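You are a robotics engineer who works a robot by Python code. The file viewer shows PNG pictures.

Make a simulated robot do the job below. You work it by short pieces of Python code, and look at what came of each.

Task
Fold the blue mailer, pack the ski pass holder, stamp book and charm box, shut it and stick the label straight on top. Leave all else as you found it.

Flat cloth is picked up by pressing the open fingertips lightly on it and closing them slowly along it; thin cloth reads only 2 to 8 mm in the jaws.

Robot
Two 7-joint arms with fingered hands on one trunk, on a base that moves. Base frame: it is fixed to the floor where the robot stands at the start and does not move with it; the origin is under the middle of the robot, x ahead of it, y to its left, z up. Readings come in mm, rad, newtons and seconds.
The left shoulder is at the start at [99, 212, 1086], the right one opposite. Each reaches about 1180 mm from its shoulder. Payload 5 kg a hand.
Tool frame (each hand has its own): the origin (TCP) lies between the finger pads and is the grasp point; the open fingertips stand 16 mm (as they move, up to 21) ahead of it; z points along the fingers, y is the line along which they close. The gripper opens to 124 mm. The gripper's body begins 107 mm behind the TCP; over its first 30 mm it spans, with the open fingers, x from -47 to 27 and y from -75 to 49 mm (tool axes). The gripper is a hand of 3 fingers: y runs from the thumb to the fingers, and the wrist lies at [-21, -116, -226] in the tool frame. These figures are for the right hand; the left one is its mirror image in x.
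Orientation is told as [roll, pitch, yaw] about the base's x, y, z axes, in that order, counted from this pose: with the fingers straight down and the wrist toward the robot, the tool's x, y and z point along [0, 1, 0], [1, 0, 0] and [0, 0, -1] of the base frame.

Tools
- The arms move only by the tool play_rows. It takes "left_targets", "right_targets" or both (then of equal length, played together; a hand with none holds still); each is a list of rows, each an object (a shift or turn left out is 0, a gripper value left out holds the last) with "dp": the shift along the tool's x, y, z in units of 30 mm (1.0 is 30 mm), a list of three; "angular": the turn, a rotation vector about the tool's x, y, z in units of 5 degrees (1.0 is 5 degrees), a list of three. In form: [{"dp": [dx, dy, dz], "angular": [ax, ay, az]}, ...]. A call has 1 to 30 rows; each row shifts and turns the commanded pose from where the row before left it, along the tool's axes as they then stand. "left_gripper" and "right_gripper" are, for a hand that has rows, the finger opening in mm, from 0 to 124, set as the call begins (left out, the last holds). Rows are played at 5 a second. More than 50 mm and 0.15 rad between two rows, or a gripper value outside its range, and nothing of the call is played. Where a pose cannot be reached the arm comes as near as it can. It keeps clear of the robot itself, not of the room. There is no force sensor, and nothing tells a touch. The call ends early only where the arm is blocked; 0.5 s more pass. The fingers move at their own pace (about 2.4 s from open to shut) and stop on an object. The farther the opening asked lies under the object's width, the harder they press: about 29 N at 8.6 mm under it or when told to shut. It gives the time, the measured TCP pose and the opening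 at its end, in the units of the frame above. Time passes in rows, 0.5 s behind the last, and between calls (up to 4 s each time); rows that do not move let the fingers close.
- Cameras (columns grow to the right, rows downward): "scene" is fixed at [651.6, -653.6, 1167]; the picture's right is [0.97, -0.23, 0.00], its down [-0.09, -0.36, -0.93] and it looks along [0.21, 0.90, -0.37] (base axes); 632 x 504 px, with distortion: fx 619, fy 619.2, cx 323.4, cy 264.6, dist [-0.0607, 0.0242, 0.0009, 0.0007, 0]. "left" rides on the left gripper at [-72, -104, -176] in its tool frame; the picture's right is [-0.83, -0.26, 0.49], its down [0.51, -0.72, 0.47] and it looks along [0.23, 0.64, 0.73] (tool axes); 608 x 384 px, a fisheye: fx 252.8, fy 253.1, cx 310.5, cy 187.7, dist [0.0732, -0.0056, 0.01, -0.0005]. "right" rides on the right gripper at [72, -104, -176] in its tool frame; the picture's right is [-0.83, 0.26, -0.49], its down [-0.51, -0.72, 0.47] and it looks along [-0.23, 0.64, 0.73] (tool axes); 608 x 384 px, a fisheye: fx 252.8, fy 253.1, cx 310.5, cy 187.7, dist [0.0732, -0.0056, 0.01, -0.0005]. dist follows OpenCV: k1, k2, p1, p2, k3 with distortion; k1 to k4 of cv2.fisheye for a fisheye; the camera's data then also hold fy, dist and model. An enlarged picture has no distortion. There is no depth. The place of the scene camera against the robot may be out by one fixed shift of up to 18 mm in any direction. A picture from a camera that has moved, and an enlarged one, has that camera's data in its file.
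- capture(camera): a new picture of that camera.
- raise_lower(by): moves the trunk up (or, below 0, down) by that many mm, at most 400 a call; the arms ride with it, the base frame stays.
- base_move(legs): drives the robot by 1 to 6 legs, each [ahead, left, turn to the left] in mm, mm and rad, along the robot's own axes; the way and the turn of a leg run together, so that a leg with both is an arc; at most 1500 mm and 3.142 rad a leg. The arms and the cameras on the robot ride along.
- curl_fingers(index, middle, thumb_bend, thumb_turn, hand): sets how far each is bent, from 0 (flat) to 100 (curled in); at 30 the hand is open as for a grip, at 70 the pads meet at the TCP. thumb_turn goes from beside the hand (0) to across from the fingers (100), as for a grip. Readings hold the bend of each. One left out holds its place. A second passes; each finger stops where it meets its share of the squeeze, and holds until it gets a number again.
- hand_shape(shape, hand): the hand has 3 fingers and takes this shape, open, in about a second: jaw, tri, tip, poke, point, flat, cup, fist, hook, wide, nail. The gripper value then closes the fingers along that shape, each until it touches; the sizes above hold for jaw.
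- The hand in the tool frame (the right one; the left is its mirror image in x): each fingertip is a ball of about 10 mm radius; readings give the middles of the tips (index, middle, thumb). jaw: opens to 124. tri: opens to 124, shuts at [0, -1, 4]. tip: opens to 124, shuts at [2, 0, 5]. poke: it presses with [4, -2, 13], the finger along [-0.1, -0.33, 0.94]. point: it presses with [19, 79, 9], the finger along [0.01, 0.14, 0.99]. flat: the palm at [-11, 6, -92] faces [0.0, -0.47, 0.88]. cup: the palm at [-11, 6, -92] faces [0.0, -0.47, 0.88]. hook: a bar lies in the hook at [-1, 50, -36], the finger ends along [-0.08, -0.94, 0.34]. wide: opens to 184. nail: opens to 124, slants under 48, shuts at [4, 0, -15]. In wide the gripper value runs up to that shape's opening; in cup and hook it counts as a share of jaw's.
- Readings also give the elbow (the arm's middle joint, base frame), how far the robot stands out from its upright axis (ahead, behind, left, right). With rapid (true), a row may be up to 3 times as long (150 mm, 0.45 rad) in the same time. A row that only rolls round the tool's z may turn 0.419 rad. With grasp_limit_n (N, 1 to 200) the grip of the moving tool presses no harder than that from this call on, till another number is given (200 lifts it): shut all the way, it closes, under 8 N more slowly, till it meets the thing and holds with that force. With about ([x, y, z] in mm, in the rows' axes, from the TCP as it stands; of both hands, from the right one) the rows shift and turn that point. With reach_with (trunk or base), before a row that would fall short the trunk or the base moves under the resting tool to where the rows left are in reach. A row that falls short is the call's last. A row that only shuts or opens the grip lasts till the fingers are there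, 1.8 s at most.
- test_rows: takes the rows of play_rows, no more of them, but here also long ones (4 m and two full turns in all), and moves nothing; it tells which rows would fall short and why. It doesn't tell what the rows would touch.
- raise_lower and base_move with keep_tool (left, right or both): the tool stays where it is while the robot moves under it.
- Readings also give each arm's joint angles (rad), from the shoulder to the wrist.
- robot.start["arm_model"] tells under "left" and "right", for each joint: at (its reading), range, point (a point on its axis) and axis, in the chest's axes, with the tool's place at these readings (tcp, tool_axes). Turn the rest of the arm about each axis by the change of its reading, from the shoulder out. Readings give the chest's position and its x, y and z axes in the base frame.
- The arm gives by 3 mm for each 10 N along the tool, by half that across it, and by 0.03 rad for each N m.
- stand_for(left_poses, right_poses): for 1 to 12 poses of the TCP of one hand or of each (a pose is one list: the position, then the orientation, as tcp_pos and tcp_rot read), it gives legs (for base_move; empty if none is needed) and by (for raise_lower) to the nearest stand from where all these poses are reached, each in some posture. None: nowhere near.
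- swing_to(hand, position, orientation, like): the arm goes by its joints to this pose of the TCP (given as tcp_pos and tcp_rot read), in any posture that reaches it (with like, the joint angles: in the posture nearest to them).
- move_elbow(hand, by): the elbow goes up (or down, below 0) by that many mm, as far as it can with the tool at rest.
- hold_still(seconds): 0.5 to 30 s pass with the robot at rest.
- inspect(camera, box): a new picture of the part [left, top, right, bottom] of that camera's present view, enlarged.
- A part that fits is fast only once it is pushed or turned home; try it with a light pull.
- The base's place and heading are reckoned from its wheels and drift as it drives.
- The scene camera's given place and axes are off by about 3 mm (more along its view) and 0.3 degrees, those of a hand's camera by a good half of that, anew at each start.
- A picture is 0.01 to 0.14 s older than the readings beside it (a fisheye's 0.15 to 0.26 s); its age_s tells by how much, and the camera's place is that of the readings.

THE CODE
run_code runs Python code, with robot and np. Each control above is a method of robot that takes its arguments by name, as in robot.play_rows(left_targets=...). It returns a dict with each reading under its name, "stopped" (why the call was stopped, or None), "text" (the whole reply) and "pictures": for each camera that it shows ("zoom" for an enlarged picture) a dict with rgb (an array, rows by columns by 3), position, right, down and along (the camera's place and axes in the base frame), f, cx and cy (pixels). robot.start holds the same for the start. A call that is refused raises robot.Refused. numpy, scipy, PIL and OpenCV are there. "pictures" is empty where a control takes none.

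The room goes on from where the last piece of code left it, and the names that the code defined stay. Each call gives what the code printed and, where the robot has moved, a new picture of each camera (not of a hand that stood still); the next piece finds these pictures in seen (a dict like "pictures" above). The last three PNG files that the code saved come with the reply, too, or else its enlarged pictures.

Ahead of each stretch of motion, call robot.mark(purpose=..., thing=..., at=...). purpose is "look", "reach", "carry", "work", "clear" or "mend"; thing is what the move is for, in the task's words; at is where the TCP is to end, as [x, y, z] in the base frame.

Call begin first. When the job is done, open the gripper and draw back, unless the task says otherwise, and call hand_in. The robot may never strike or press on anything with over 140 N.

Request:
begin()

```text
The code runs in /workdir/runs/start0.
time: 0.0
left_tcp_pos: [466.5, 714.2, 959.1]
left_tcp_rot: [0.0, 0.0, 0.001]
left_opening: 123.6
left_shape: jaw
left_bend: [30.0, 30.0, 30.0, 97.0]
left_fingertips: [[-9.1, 71.0, 4.5], [16.2, 71.7, 5.7], [-0.5, -72.1, 2.4]]
left_joint angles: [0.192, 1.066, 1.157, 1.913, 1.363, -1.665, -0.124]
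left_elbow: [26.3, 650.3, 897.2]
right_tcp_pos: [671.0, 3.3, 959.9]
right_tcp_rot: [0.0, 0.002, -0.001]
right_opening: 123.5
right_shape: jaw
right_bend: [30.0, 30.0, 30.0, 97.0]
right_fingertips: [[8.7, 70.4, 3.6], [-16.2, 72.0, 4.7], [0.5, -71.6, 0.8]]
right_joint angles: [1.85, 0.452, -0.946, 2.143, 0.808, -2.011, 1.22]
right_elbow: [521.9, -393.8, 952.1]
trunk travel left (down, up): [-275.0, 288.0]
robot x, y, heading: [0.3, -2.5, 0.002]
stands out: [766.0, 297.0, 800.0, 484.0]
chest position: [83.1, 0.5, 1097.2]
chest axes: [[0.8074, 0.0, -0.59], [0.0, 1.0, 0.0], [0.59, 0.0, 0.8074]]
at 0 s; pictures: scene, right, left
```

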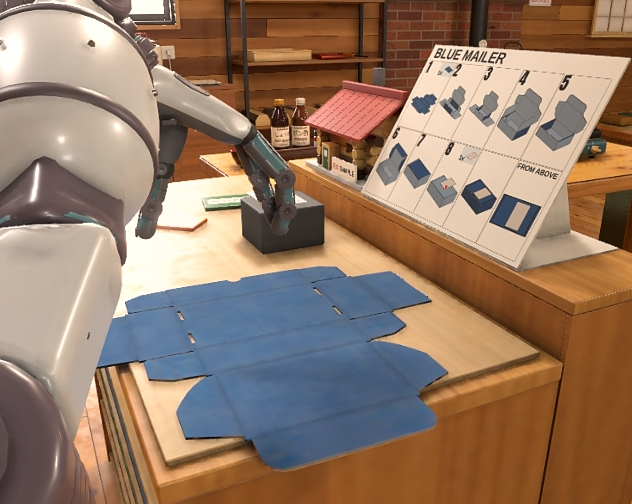

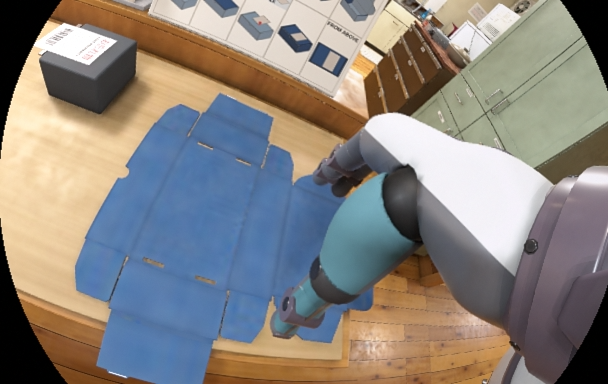

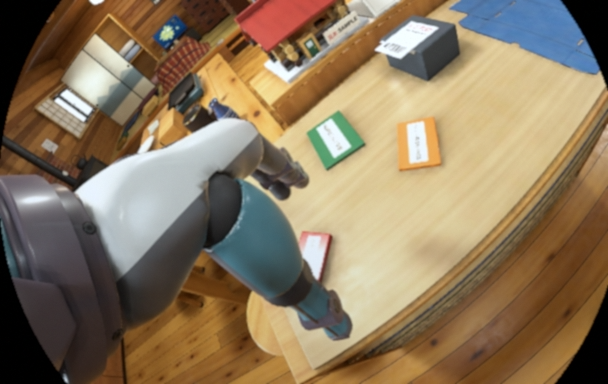

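```python
import json, pickle
print(robot.start.keys())
for k,v in robot.start.items():
    if k not in ('pictures','text'): print(k, v)
for c,p in robot.start['pictures'].items():
    print(c, {k:(v if k!='rgb' else v.shape) for k,v in p.items()})
r=robot.inspect(camera='scene', box=[360,35,600,275])
print(r['text'])
```

```text
dict_keys(['stopped', 'text', 'time', 'left_tcp_pos', 'left_tcp_rot', 'left_opening', 'left_shape', 'left_bend', 'left_fingertips', 'left_joint angles', 'left_elbow', 'right_tcp_pos', 'right_tcp_rot', 'right_opening', 'right_shape', 'right_bend', 'right_fingertips', 'right_joint angles', 'right_elbow', 'trunk travel left (down, up)', 'robot x, y, heading', 'stands out', 'chest position', 'chest axes', 'pictures', 'arm_model'])
stopped None
time 0.0
left_tcp_pos [466.5, 714.2, 959.1]
left_tcp_rot [0.0, 0.0, 0.001]
left_opening 123.6
left_shape jaw
left_bend [30.0, 30.0, 30.0, 97.0]
left_fingertips [[-9.1, 71.0, 4.5], [16.2, 71.7, 5.7], [-0.5, -72.1, 2.4]]
left_joint angles [0.192, 1.066, 1.157, 1.913, 1.363, -1.665, -0.124]
left_elbow [26.3, 650.3, 897.2]
right_tcp_pos [671.0, 3.3, 959.9]
right_tcp_rot [0.0, 0.002, -0.001]
right_opening 123.5
right_shape jaw
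right_bend [30.0, 30.0, 30.0, 97.0]
right_fingertips [[8.7, 70.4, 3.6], [-16.2, 72.0, 4.7], [0.5, -71.6, 0.8]]
right_joint angles [1.85, 0.452, -0.946, 2.143, 0.808, -2.011, 1.22]
right_elbow [521.9, -393.8, 952.1]
trunk travel left (down, up) [-275.0, 288.0]
robot x, y, heading [0.3, -2.5, 0.002]
stands out [766.0, 297.0, 800.0, 484.0]
chest position [83.1, 0.5, 1097.2]
chest axes [[0.8074, 0.0, -0.59], [0.0, 1.0, 0.0], [0.59, 0.0, 0.8074]]
arm_model {'left': {'at': [0.19164, 1.0664, 1.15785, 1.91271, 1.3624, -1.6647, -0.12444], 'range': [[-1.15192, 2.96706], [-0.40143, 2.56563], [-2.56563, 2.56563], [0.03491, 2.51327], [-2.86234, 2.86234], [-2.00713, 2.00713], [-3.00197, 3.00197]], 'point': [[20.0, 127.9, 0.0], [20.0, 211.7, 0.0], [33.2, 337.4, -68.1], [72.7, 646.4, -196.0], [106.5, 698.8, -64.2], [165.4, 736.0, 227.9], [218.1, 736.0, 212.0]], 'axis': [[0.0, -1.0, 0.0], [0.9817, 0.0, 0.1904], [-0.092, -0.8754, 0.4745], [0.9661, -0.1939, -0.1704], [-0.1964, -0.1236, -0.9727], [0.0359, -0.9923, 0.1188], [-0.9571, 0.0, 0.2897]], 'slides': [False, False, False, False, False, False, False], 'tcp': [392.0, 714.6, 114.2], 'tool_axes': [[0.0, 1.0, 0.0], [0.8074, 0.0, 0.59], [0.59, 0.0, -0.8074]]}, 'right': {'at': [1.85022, 0.45204, -0.94649, 2.14257, 0.80861, -2.00992, 1.22068], 'range': [[-1.15192, 2.96706], [-0.40143, 2.56563], [-2.56563, 2.56563], [0.03491, 2.51327], [-2.86234, 2.86234], [-2.00713, 2.00713], [-3.00197, 3.00197]], 'point': [[20.0, -128.0, 0.0], [20.0, -211.7, 0.0], [144.1, -274.4, 35.6], [440.1, -394.5, 142.4], [424.9, -273.4, 222.1], [329.7, -18.1, 348.4], [382.3, -18.1, 332.4]], 'axis': [[0.0, -1.0, 0.0], [0.2758, 0.0, -0.9612], [0.8647, -0.4368, 0.2481], [-0.4692, -0.5258, 0.7095], [-0.317, 0.8501, 0.4204], [0.2721, -0.3431, 0.899], [0.9571, 0.0, -0.2897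]], 'slides': [False, False, False, False, False, False, False], 'tcp': [556.2, 3.3, 234.6], 'tool_axes': [[0.0, 1.0, 0.0001], [0.8074, -0.0001, 0.59], [0.59, 0.0, -0.8074]]}}
scene {'position': array([ 651.6, -653.6, 1167. ]), 'right': array([ 0.9731, -0.2303,  0.    ]), 'down': array([-0.0859, -0.3631, -0.9278]), 'along': array([ 0.2136,  0.9029, -0.3731]), 'f': 619.0, 'cx': 323.4, 'cy': 264.6, 'fy': 619.2, 'dist': array([-0.0607,  0.0242,  0.0009,  0.0007,  0.    ]), 'model': 'radial', 'age_s': 0.028, 'rgb': (504, 632, 3)}
right {'position': array([ 565.8,   76.4, 1135.1]), 'right': array([ 0.2619, -0.8301,  0.4924]), 'down': array([-0.7213, -0.5073, -0.4715]), 'along': array([ 0.6411, -0.2317, -0.7316]), 'f': 252.8, 'cx': 310.5, 'cy': 187.7, 'fy': 253.1, 'dist': array([ 0.0732, -0.0056,  0.01  , -0.0005]), 'model': 'fisheye', 'age_s': 0.204, 'rgb': (384, 608, 3)}
left {'position': array([ 363.3,  642.7, 1135.1]), 'right': array([-0.2615, -0.8302, -0.4923]), 'down': array([-0.7223,  0.5067, -0.4707]), 'along': array([ 0.6402,  0.2325, -0.7321]), 'f': 252.8, 'cx': 310.5, 'cy': 187.7, 'fy': 253.1, 'dist': array([ 0.0732, -0.0056,  0.01  , -0.0005]), 'model': 'fisheye', 'age_s': 0.233, 'rgb': (384, 608, 3)}
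2.06 times; it has an f, cx and cy of its own
at 0 s; pictures: 002_zoom.png
```

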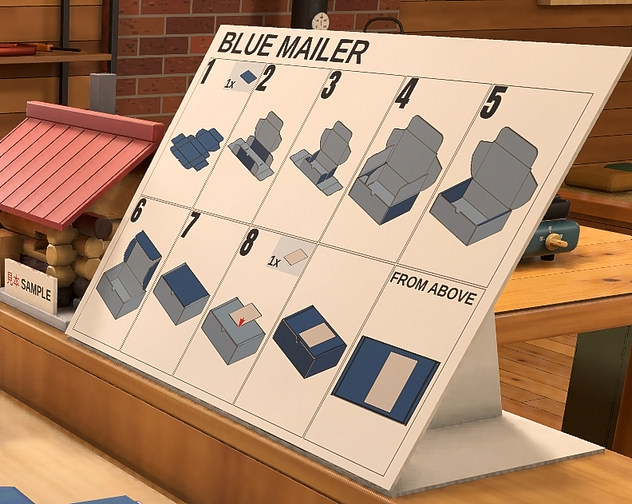

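```python
from PIL import Image
import cv2
def zoom(cam, box, name=None, scale=1):
    r=robot.inspect(camera=cam, box=[int(b) for b in box])
    p=r['pictures']['zoom']
    if name:
        im=Image.fromarray(p['rgb'])
        if scale!=1: im=im.resize((int(im.width*scale),int(im.height*scale)),Image.LANCZOS)
        im.save(name)
    return p
z1=zoom('scene',[402,60,508,144],'a.png',2)
z2=zoom('scene',[490,70,596,155],'b.png',2)
z3=zoom('scene',[365,130,471,215],'c.png',2)
```

```text
at 0 s; pictures: a.png, b.png, c.png
```

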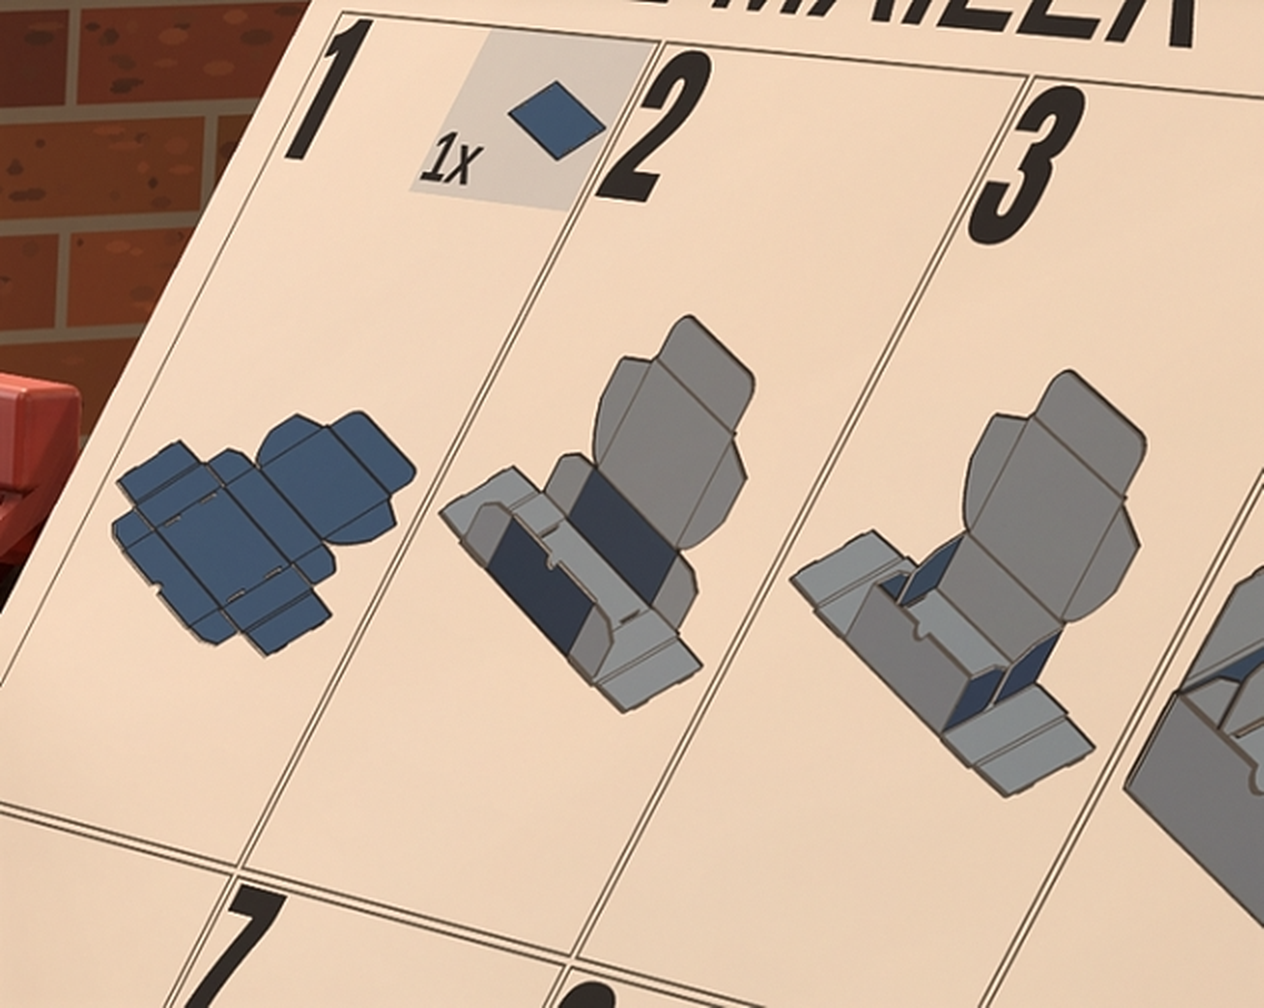

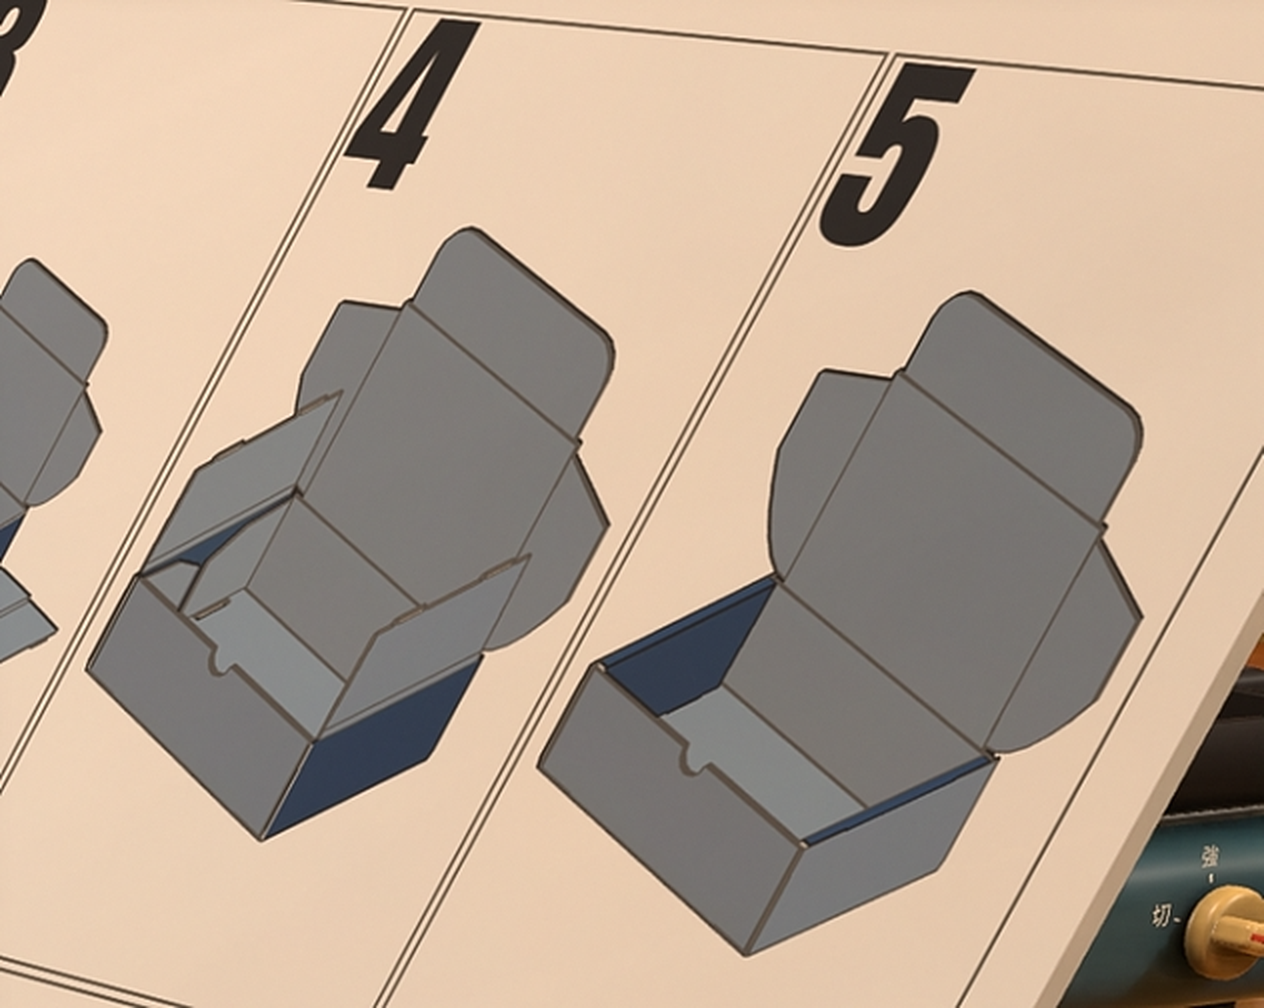

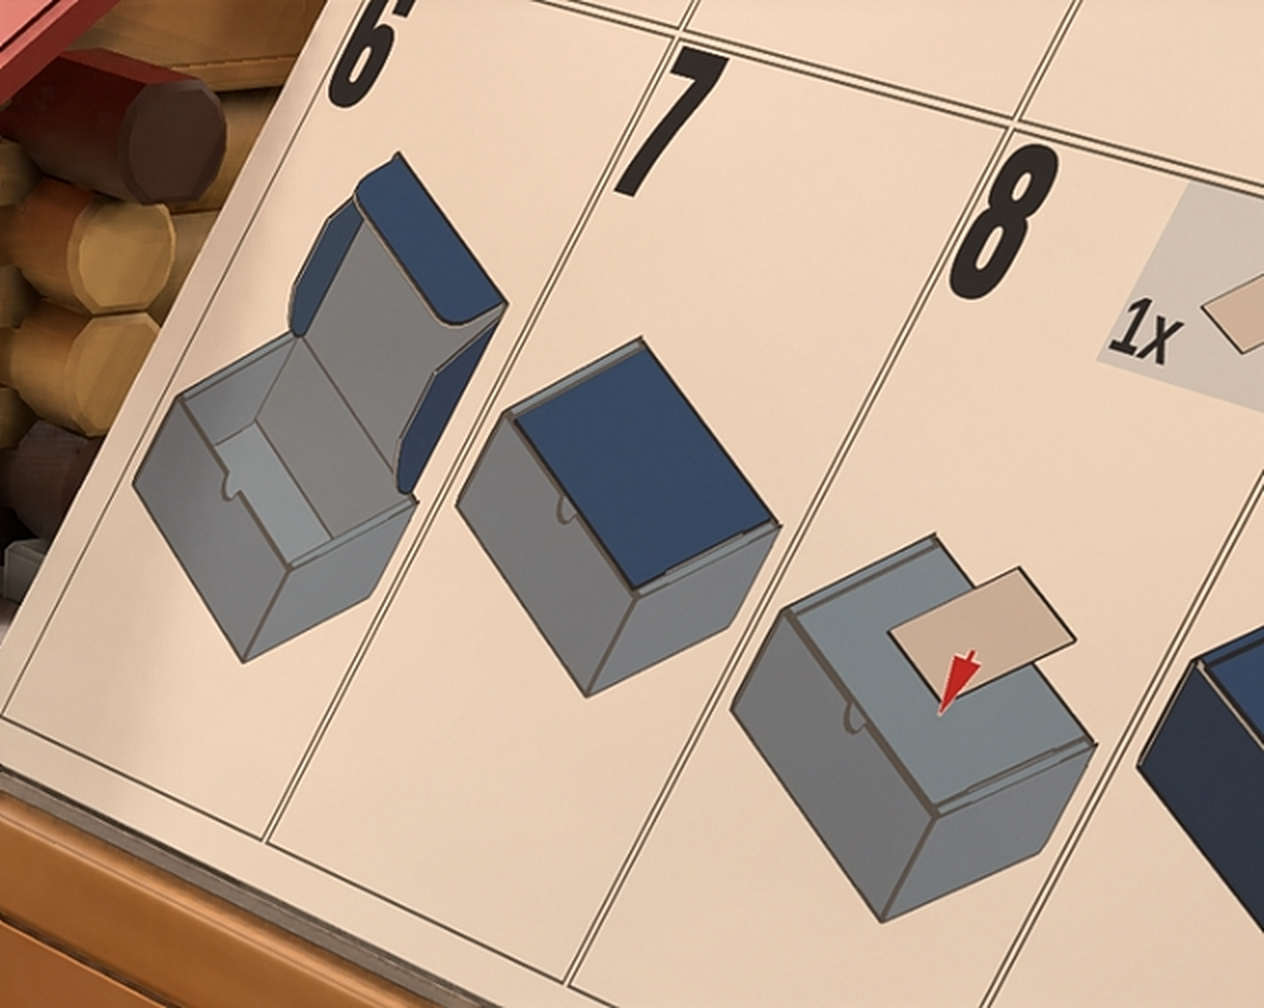

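```python
z4=zoom('scene',[450,160,556,245],'a.png',2)
z5=zoom('scene',[90,230,460,500],'b.png',2)
z6=zoom('right',[60,80,390,384],'c.png',2)
```

```text
at 0 s; pictures: a.png, b.png, c.png
```

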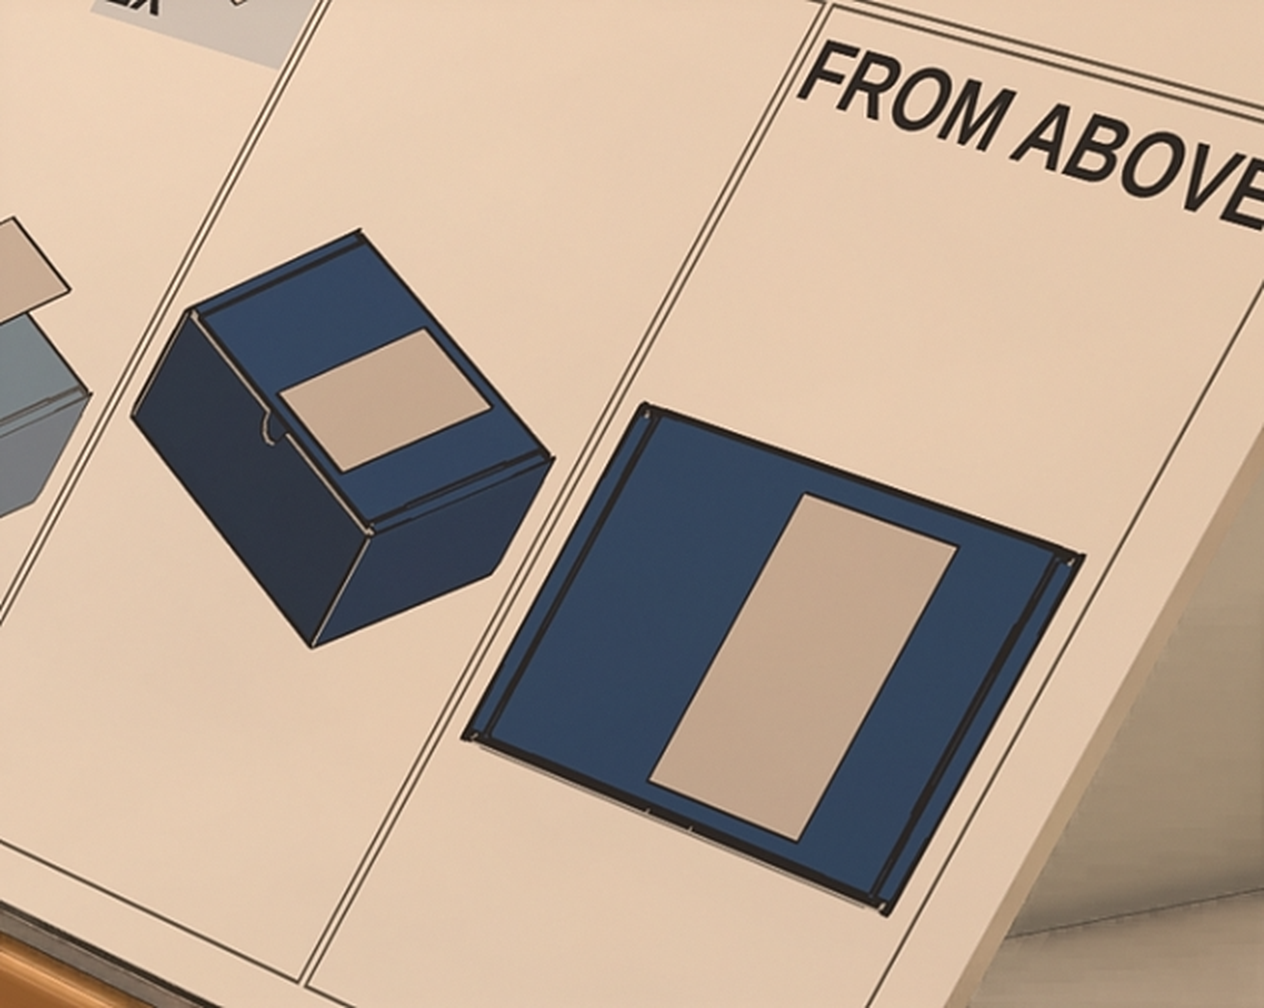

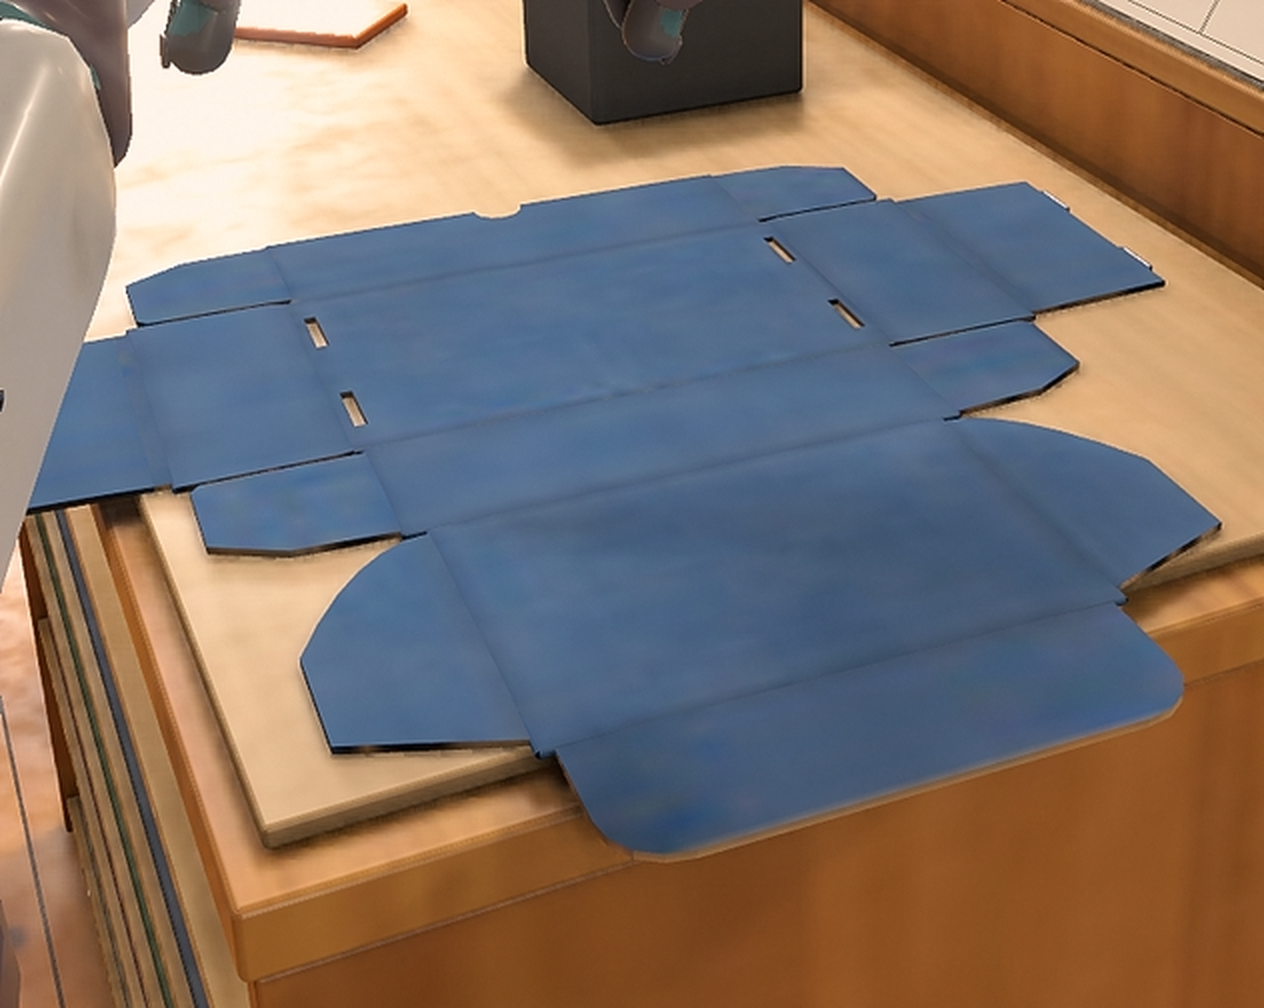

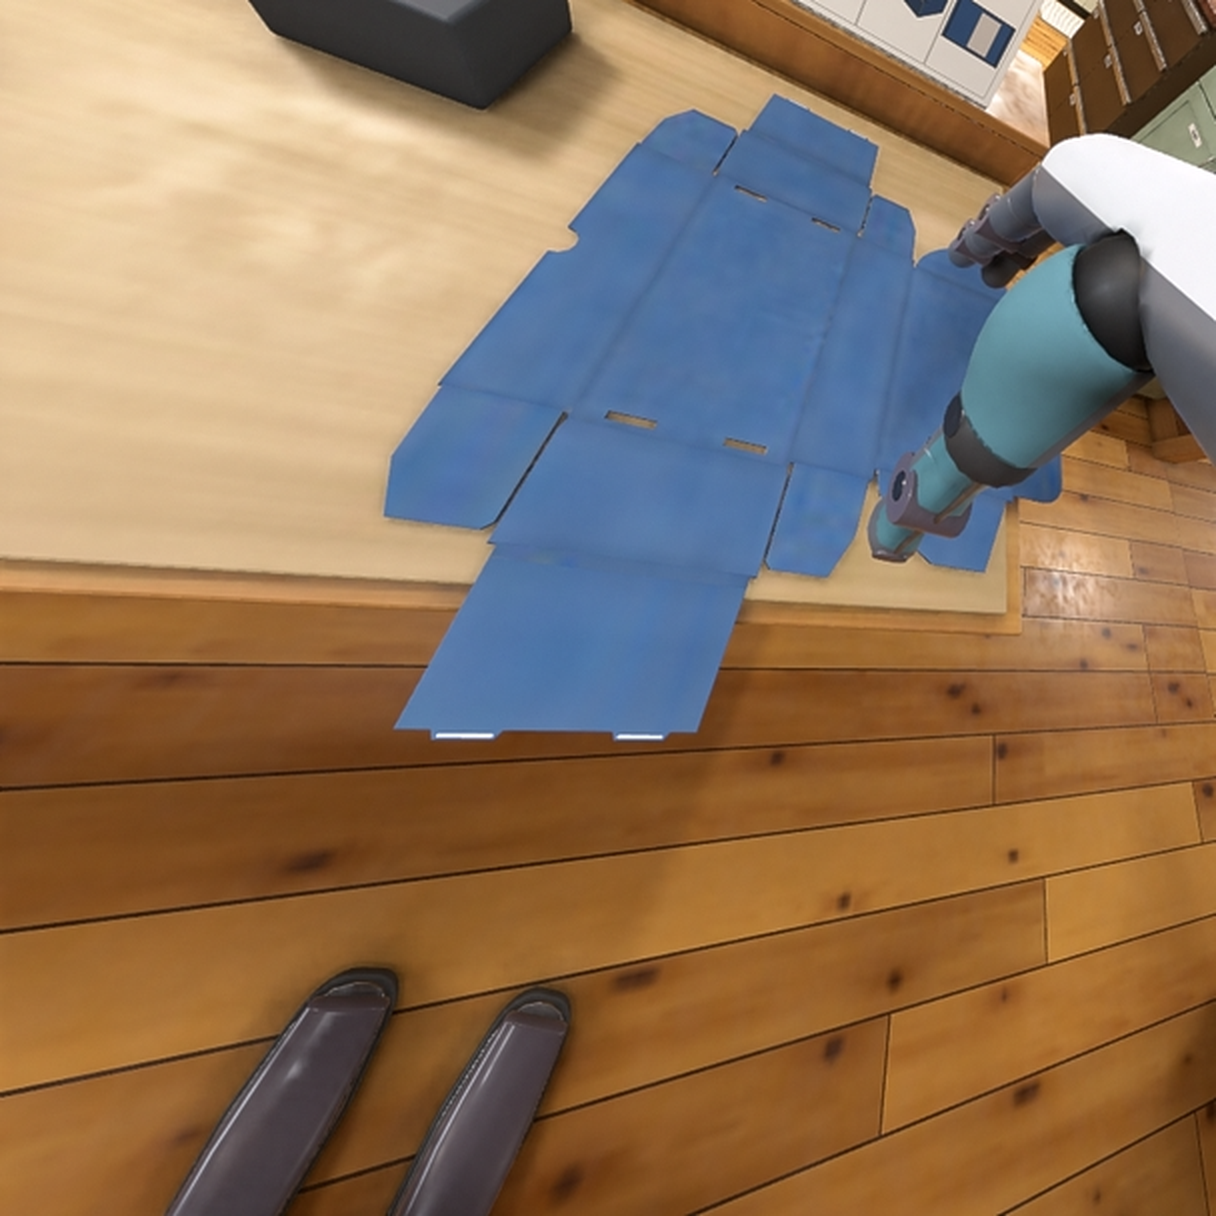

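```python
z7=zoom('left',[290,90,460,200],'a.png',2)
z8=zoom('left',[260,205,380,300],'b.png',2)
z9=zoom('right',[20,10,160,120],'c.png',2)
```

```text
at 0 s; pictures: a.png, b.png, c.png
```

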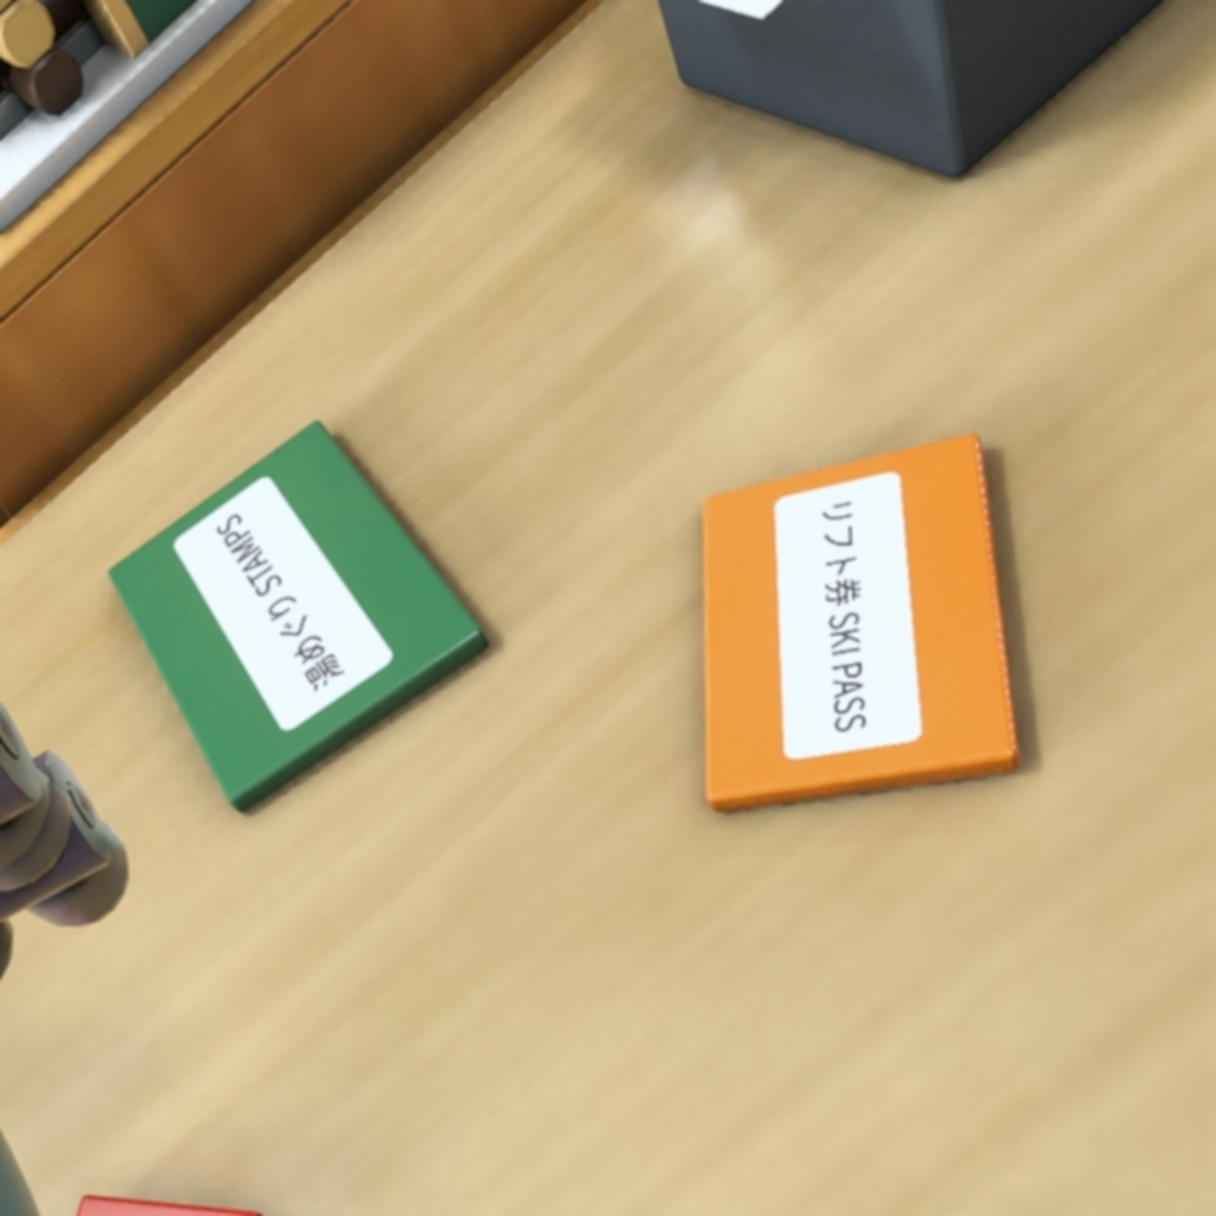

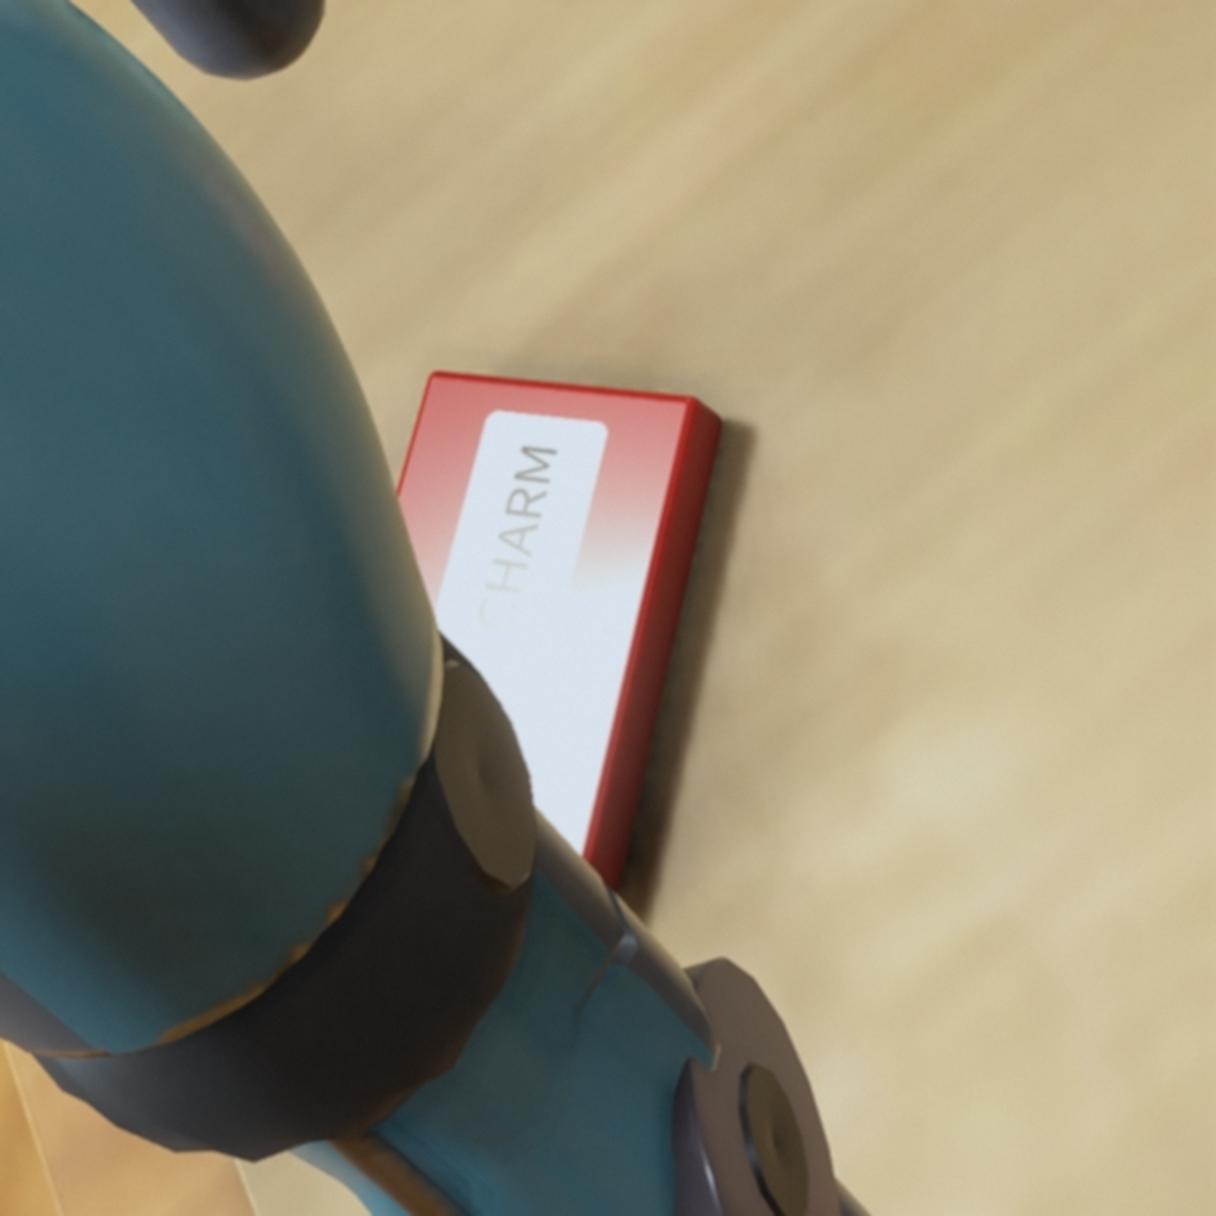

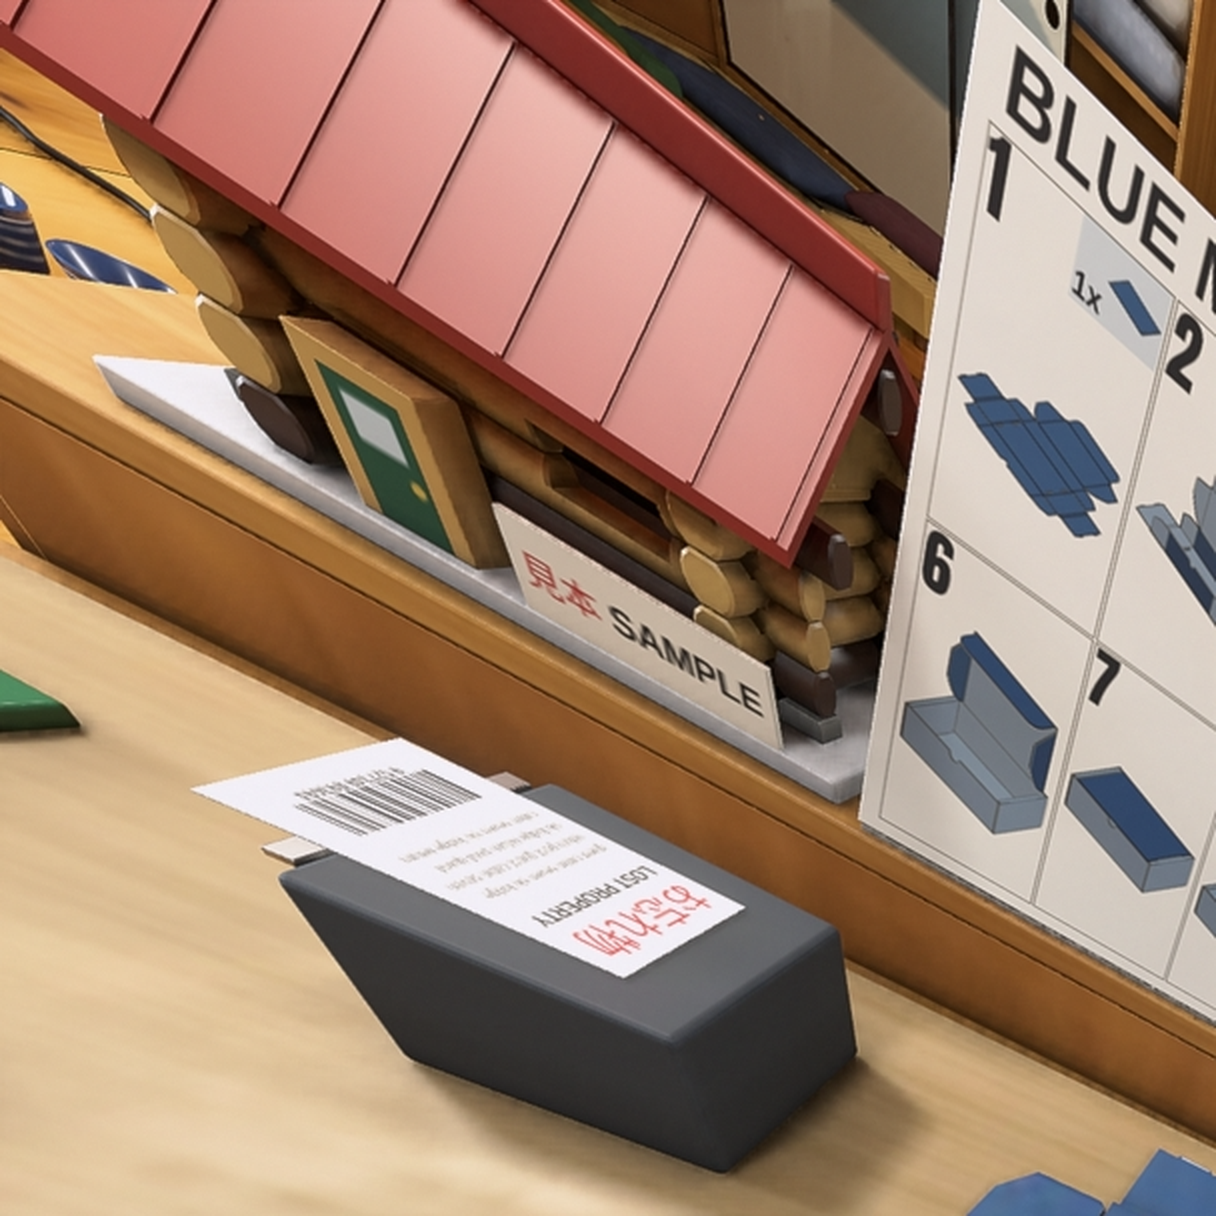

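```python
from scipy.spatial.transform import Rotation as Rot
np.set_printoptions(precision=1, suppress=True, linewidth=160)
def camR(p):
    R=np.array([p['right'],p['down'],p['along']],float).T
    U,S,Vt=np.linalg.svd(R); return U@Vt
def Kmat(p): return np.array([[p['f'],0,p['cx']],[0,p.get('fy',p['f']),p['cy']],[0,0,1.]])
def ray(p,uv):
    uv=np.array(uv,float).reshape(-1,1,2)
    m=p.get('model',None)
    if m=='fisheye': n=cv2.fisheye.undistortPoints(uv,Kmat(p),np.array(p['dist'],float))
    elif m=='radial': n=cv2.undistortPoints(uv,Kmat(p),np.array(p['dist'],float))
    else: n=cv2.undistortPoints(uv,Kmat(p),np.zeros(5))
    n=n.reshape(-1,2); d=np.c_[n,np.ones(len(n))]@camR(p).T
    return d/np.linalg.norm(d,axis=1,keepdims=True)
def proj(p,X):
    X=np.array(X,float).reshape(-1,3); c=(X-p['position'])@camR(p)
    m=p.get('model',None)
    if m=='fisheye':
        r=np.hypot(c[:,0],c[:,1]); th=np.arctan2(r,c[:,2]); k=p['dist']
        td=th*(1+k[0]*th**2+k[1]*th**4+k[2]*th**6+k[3]*th**8); s=td/np.maximum(r,1e-9)
        return np.c_[p['f']*c[:,0]*s+p['cx'],p['fy']*c[:,1]*s+p['cy']]
    d=np.array(p['dist'],float) if m=='radial' else np.zeros(5)
    return cv2.projectPoints(c,np.zeros(3),np.zeros(3),Kmat(p),d)[0].reshape(-1,2)
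def onz(p,uv,z):
    d=ray(p,uv); t=(z-p['position'][2])/d[:,2]; return p['position']+d*t[:,None]
def tri(*obs):
    A=np.zeros((3,3)); b=np.zeros(3)
    for p,uv in obs:
        d=ray(p,uv)[0]; M=np.eye(3)-np.outer(d,d); A+=M; b+=M@p['position']
    X=np.linalg.solve(A,b)
    e=[np.linalg.norm(np.cross(ray(p,uv)[0],X-p['position'])) for p,uv in obs]
    return X,np.array(e)
print({k:v for k,v in z5.items() if k!='rgb'}, z5['rgb'].shape)
print({k:v for k,v in z6.items() if k!='rgb'}, z6['rgb'].shape)
h=lambda u,v:((u+.5)/2-.5,(v+.5)/2-.5)
pairs=[((126,287),(385,515)),((1165,283),(879,147)),((1028,182),(775,95)),((875,197),(736,130)),((522,206),(569,227)),((472,213),(549,252)),((331,748),(987,571)),((207,549),(826,576)),((316,332),(631,420)),((354,409),(745,446)),((780,249),(750,192)),((846,313),(825,224))]
for a,b in pairs:
    print(tri((z5,h(*a)),(z6,h(*b))))
```

```text
{'position': array([ 651.6, -653.6, 1167. ]), 'right': array([ 1. , -0.2,  0. ]), 'down': array([-0.1, -0.4, -0.9]), 'along': array([ 0.2,  0.9, -0.4]), 'f': 1042.8, 'cx': 399.7, 'cy': 80.3, 'age_s': 0.028} (504, 632, 3)
{'position': array([ 565.8,   76.4, 1135.1]), 'right': array([ 0.3, -0.8,  0.5]), 'down': array([-0.7, -0.5, -0.5]), 'along': array([ 0.6, -0.2, -0.7]), 'f': 220.3, 'cx': 472.2, 'cy': 135.4, 'age_s': 0.204} (608, 608, 3)
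(array([551.9, 193.9, 786.2]), array([5.7, 5.7]))
(array([987.8,  95.2, 785.2]), array([1.8, 1.8]))
(array([967.9, 217.4, 783.5]), array([3., 3.]))
(array([892.3, 217.5, 783.6]), array([2.5, 2.5]))
(array([727.3, 246.3, 782.6]), array([4.7, 4.7]))
(array([703.8, 241.1, 783.9]), array([4.5, 4.5]))
(array([ 630.1, -148.4,  790.4]), array([4.1, 4.1]))
(array([591.7, -27.8, 787.5]), array([5., 5.]))
(array([630.3, 130.1, 785.9]), array([5.1, 5.1]))
(array([643.1,  59.7, 786.4]), array([5., 5.]))
(array([835.2, 169.2, 784. ]), array([2.7, 2.7]))
(array([847. ,  97.7, 785.3]), array([2.6, 2.6]))
at 0 s; pictures: none, as the robot has not moved
```

```python
def tiles(cam, box, size):
    out=[]
    l,t,r,b=box
    nx=max(1,int(np.ceil((r-l)/size))); ny=max(1,int(np.ceil((b-t)/size)))
    for i in range(nx):
        for j in range(ny):
            x0=l+(r-l-size)*i/max(nx-1,1); y0=t+(b-t-size)*j/max(ny-1,1)
            out.append(zoom(cam,[x0,y0,x0+size,y0+size]))
    return out
def ortho(ps,z,x0,x1,y0,y1,s=2.0,shift=np.zeros(3),grid=50):
    # picture: up = +x, left = +y
    H=int((x1-x0)*s); W=int((y1-y0)*s)
    xs=x1-(np.arange(H)+.5)/s; ys=y1-(np.arange(W)+.5)/s
    X=np.stack([np.repeat(xs[:,None],W,1),np.repeat(ys[None],H,0),np.full((H,W),z)],-1).reshape(-1,3)
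    out=np.zeros((H,W,3),np.uint8); best=np.full((H,W),-1.)
    for p in ps:
        c=(X-shift-p['position'])@camR(p)
        if p.get('model') in('fisheye','radial'): uv=proj(p,X-shift)
        else: uv=np.c_[p['f']*c[:,0]/c[:,2]+p['cx'],p['f']*c[:,1]/c[:,2]+p['cy']]
        hh,ww=p['rgb'].shape[:2]
        m=np.minimum(np.minimum(uv[:,0],ww-1-uv[:,0]),np.minimum(uv[:,1],hh-1-uv[:,1])); m[c[:,2]<=0]=-5
        m=m.reshape(H,W); m=np.where(m>0,m+1e-3*p['f']*100*(m>3),m)
        im=cv2.remap(p['rgb'],uv[:,0].reshape(H,W).astype(np.float32),uv[:,1].reshape(H,W).astype(np.float32),cv2.INTER_LINEAR)
        k=(m>best)&(m>0); out[k]=im[k]; best[k]=m[k]
    if grid:
        for x in np.arange(np.ceil(x0/grid)*grid,x1,grid):
            v=int((x1-x)*s); cv2.line(out,(0,v),(14,v),(255,255,0),1); cv2.putText(out,str(int(x)),(16,v+4),0,0.45,(255,255,0),1)
            for y in np.arange(np.ceil(y0/grid)*grid,y1,grid):
                u=int((y1-y)*s); cv2.drawMarker(out,(u,v),(255,255,0),cv2.MARKER_CROSS,6,1)
        for y in np.arange(np.ceil(y0/grid)*grid,y1,grid):
            u=int((y1-y)*s); cv2.putText(out,str(int(y)),(u-12,14),0,0.45,(255,255,0),1)
    return out
S0=tiles('scene',[90,170,560,490],110)
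R0=tiles('right',[20,10,390,384],100)
L0=tiles('left',[250,0,608,384],100)
Image.fromarray(ortho(S0,785,430,1060,-300,330)).save('a.png')
Image.fromarray(ortho(R0,785,430,1060,-300,330)).save('b.png')
Image.fromarray(ortho(L0,785,430,1060,100,900,1.5)).save('c.png')
```

```text
at 0 s; pictures: a.png, b.png, c.png
```

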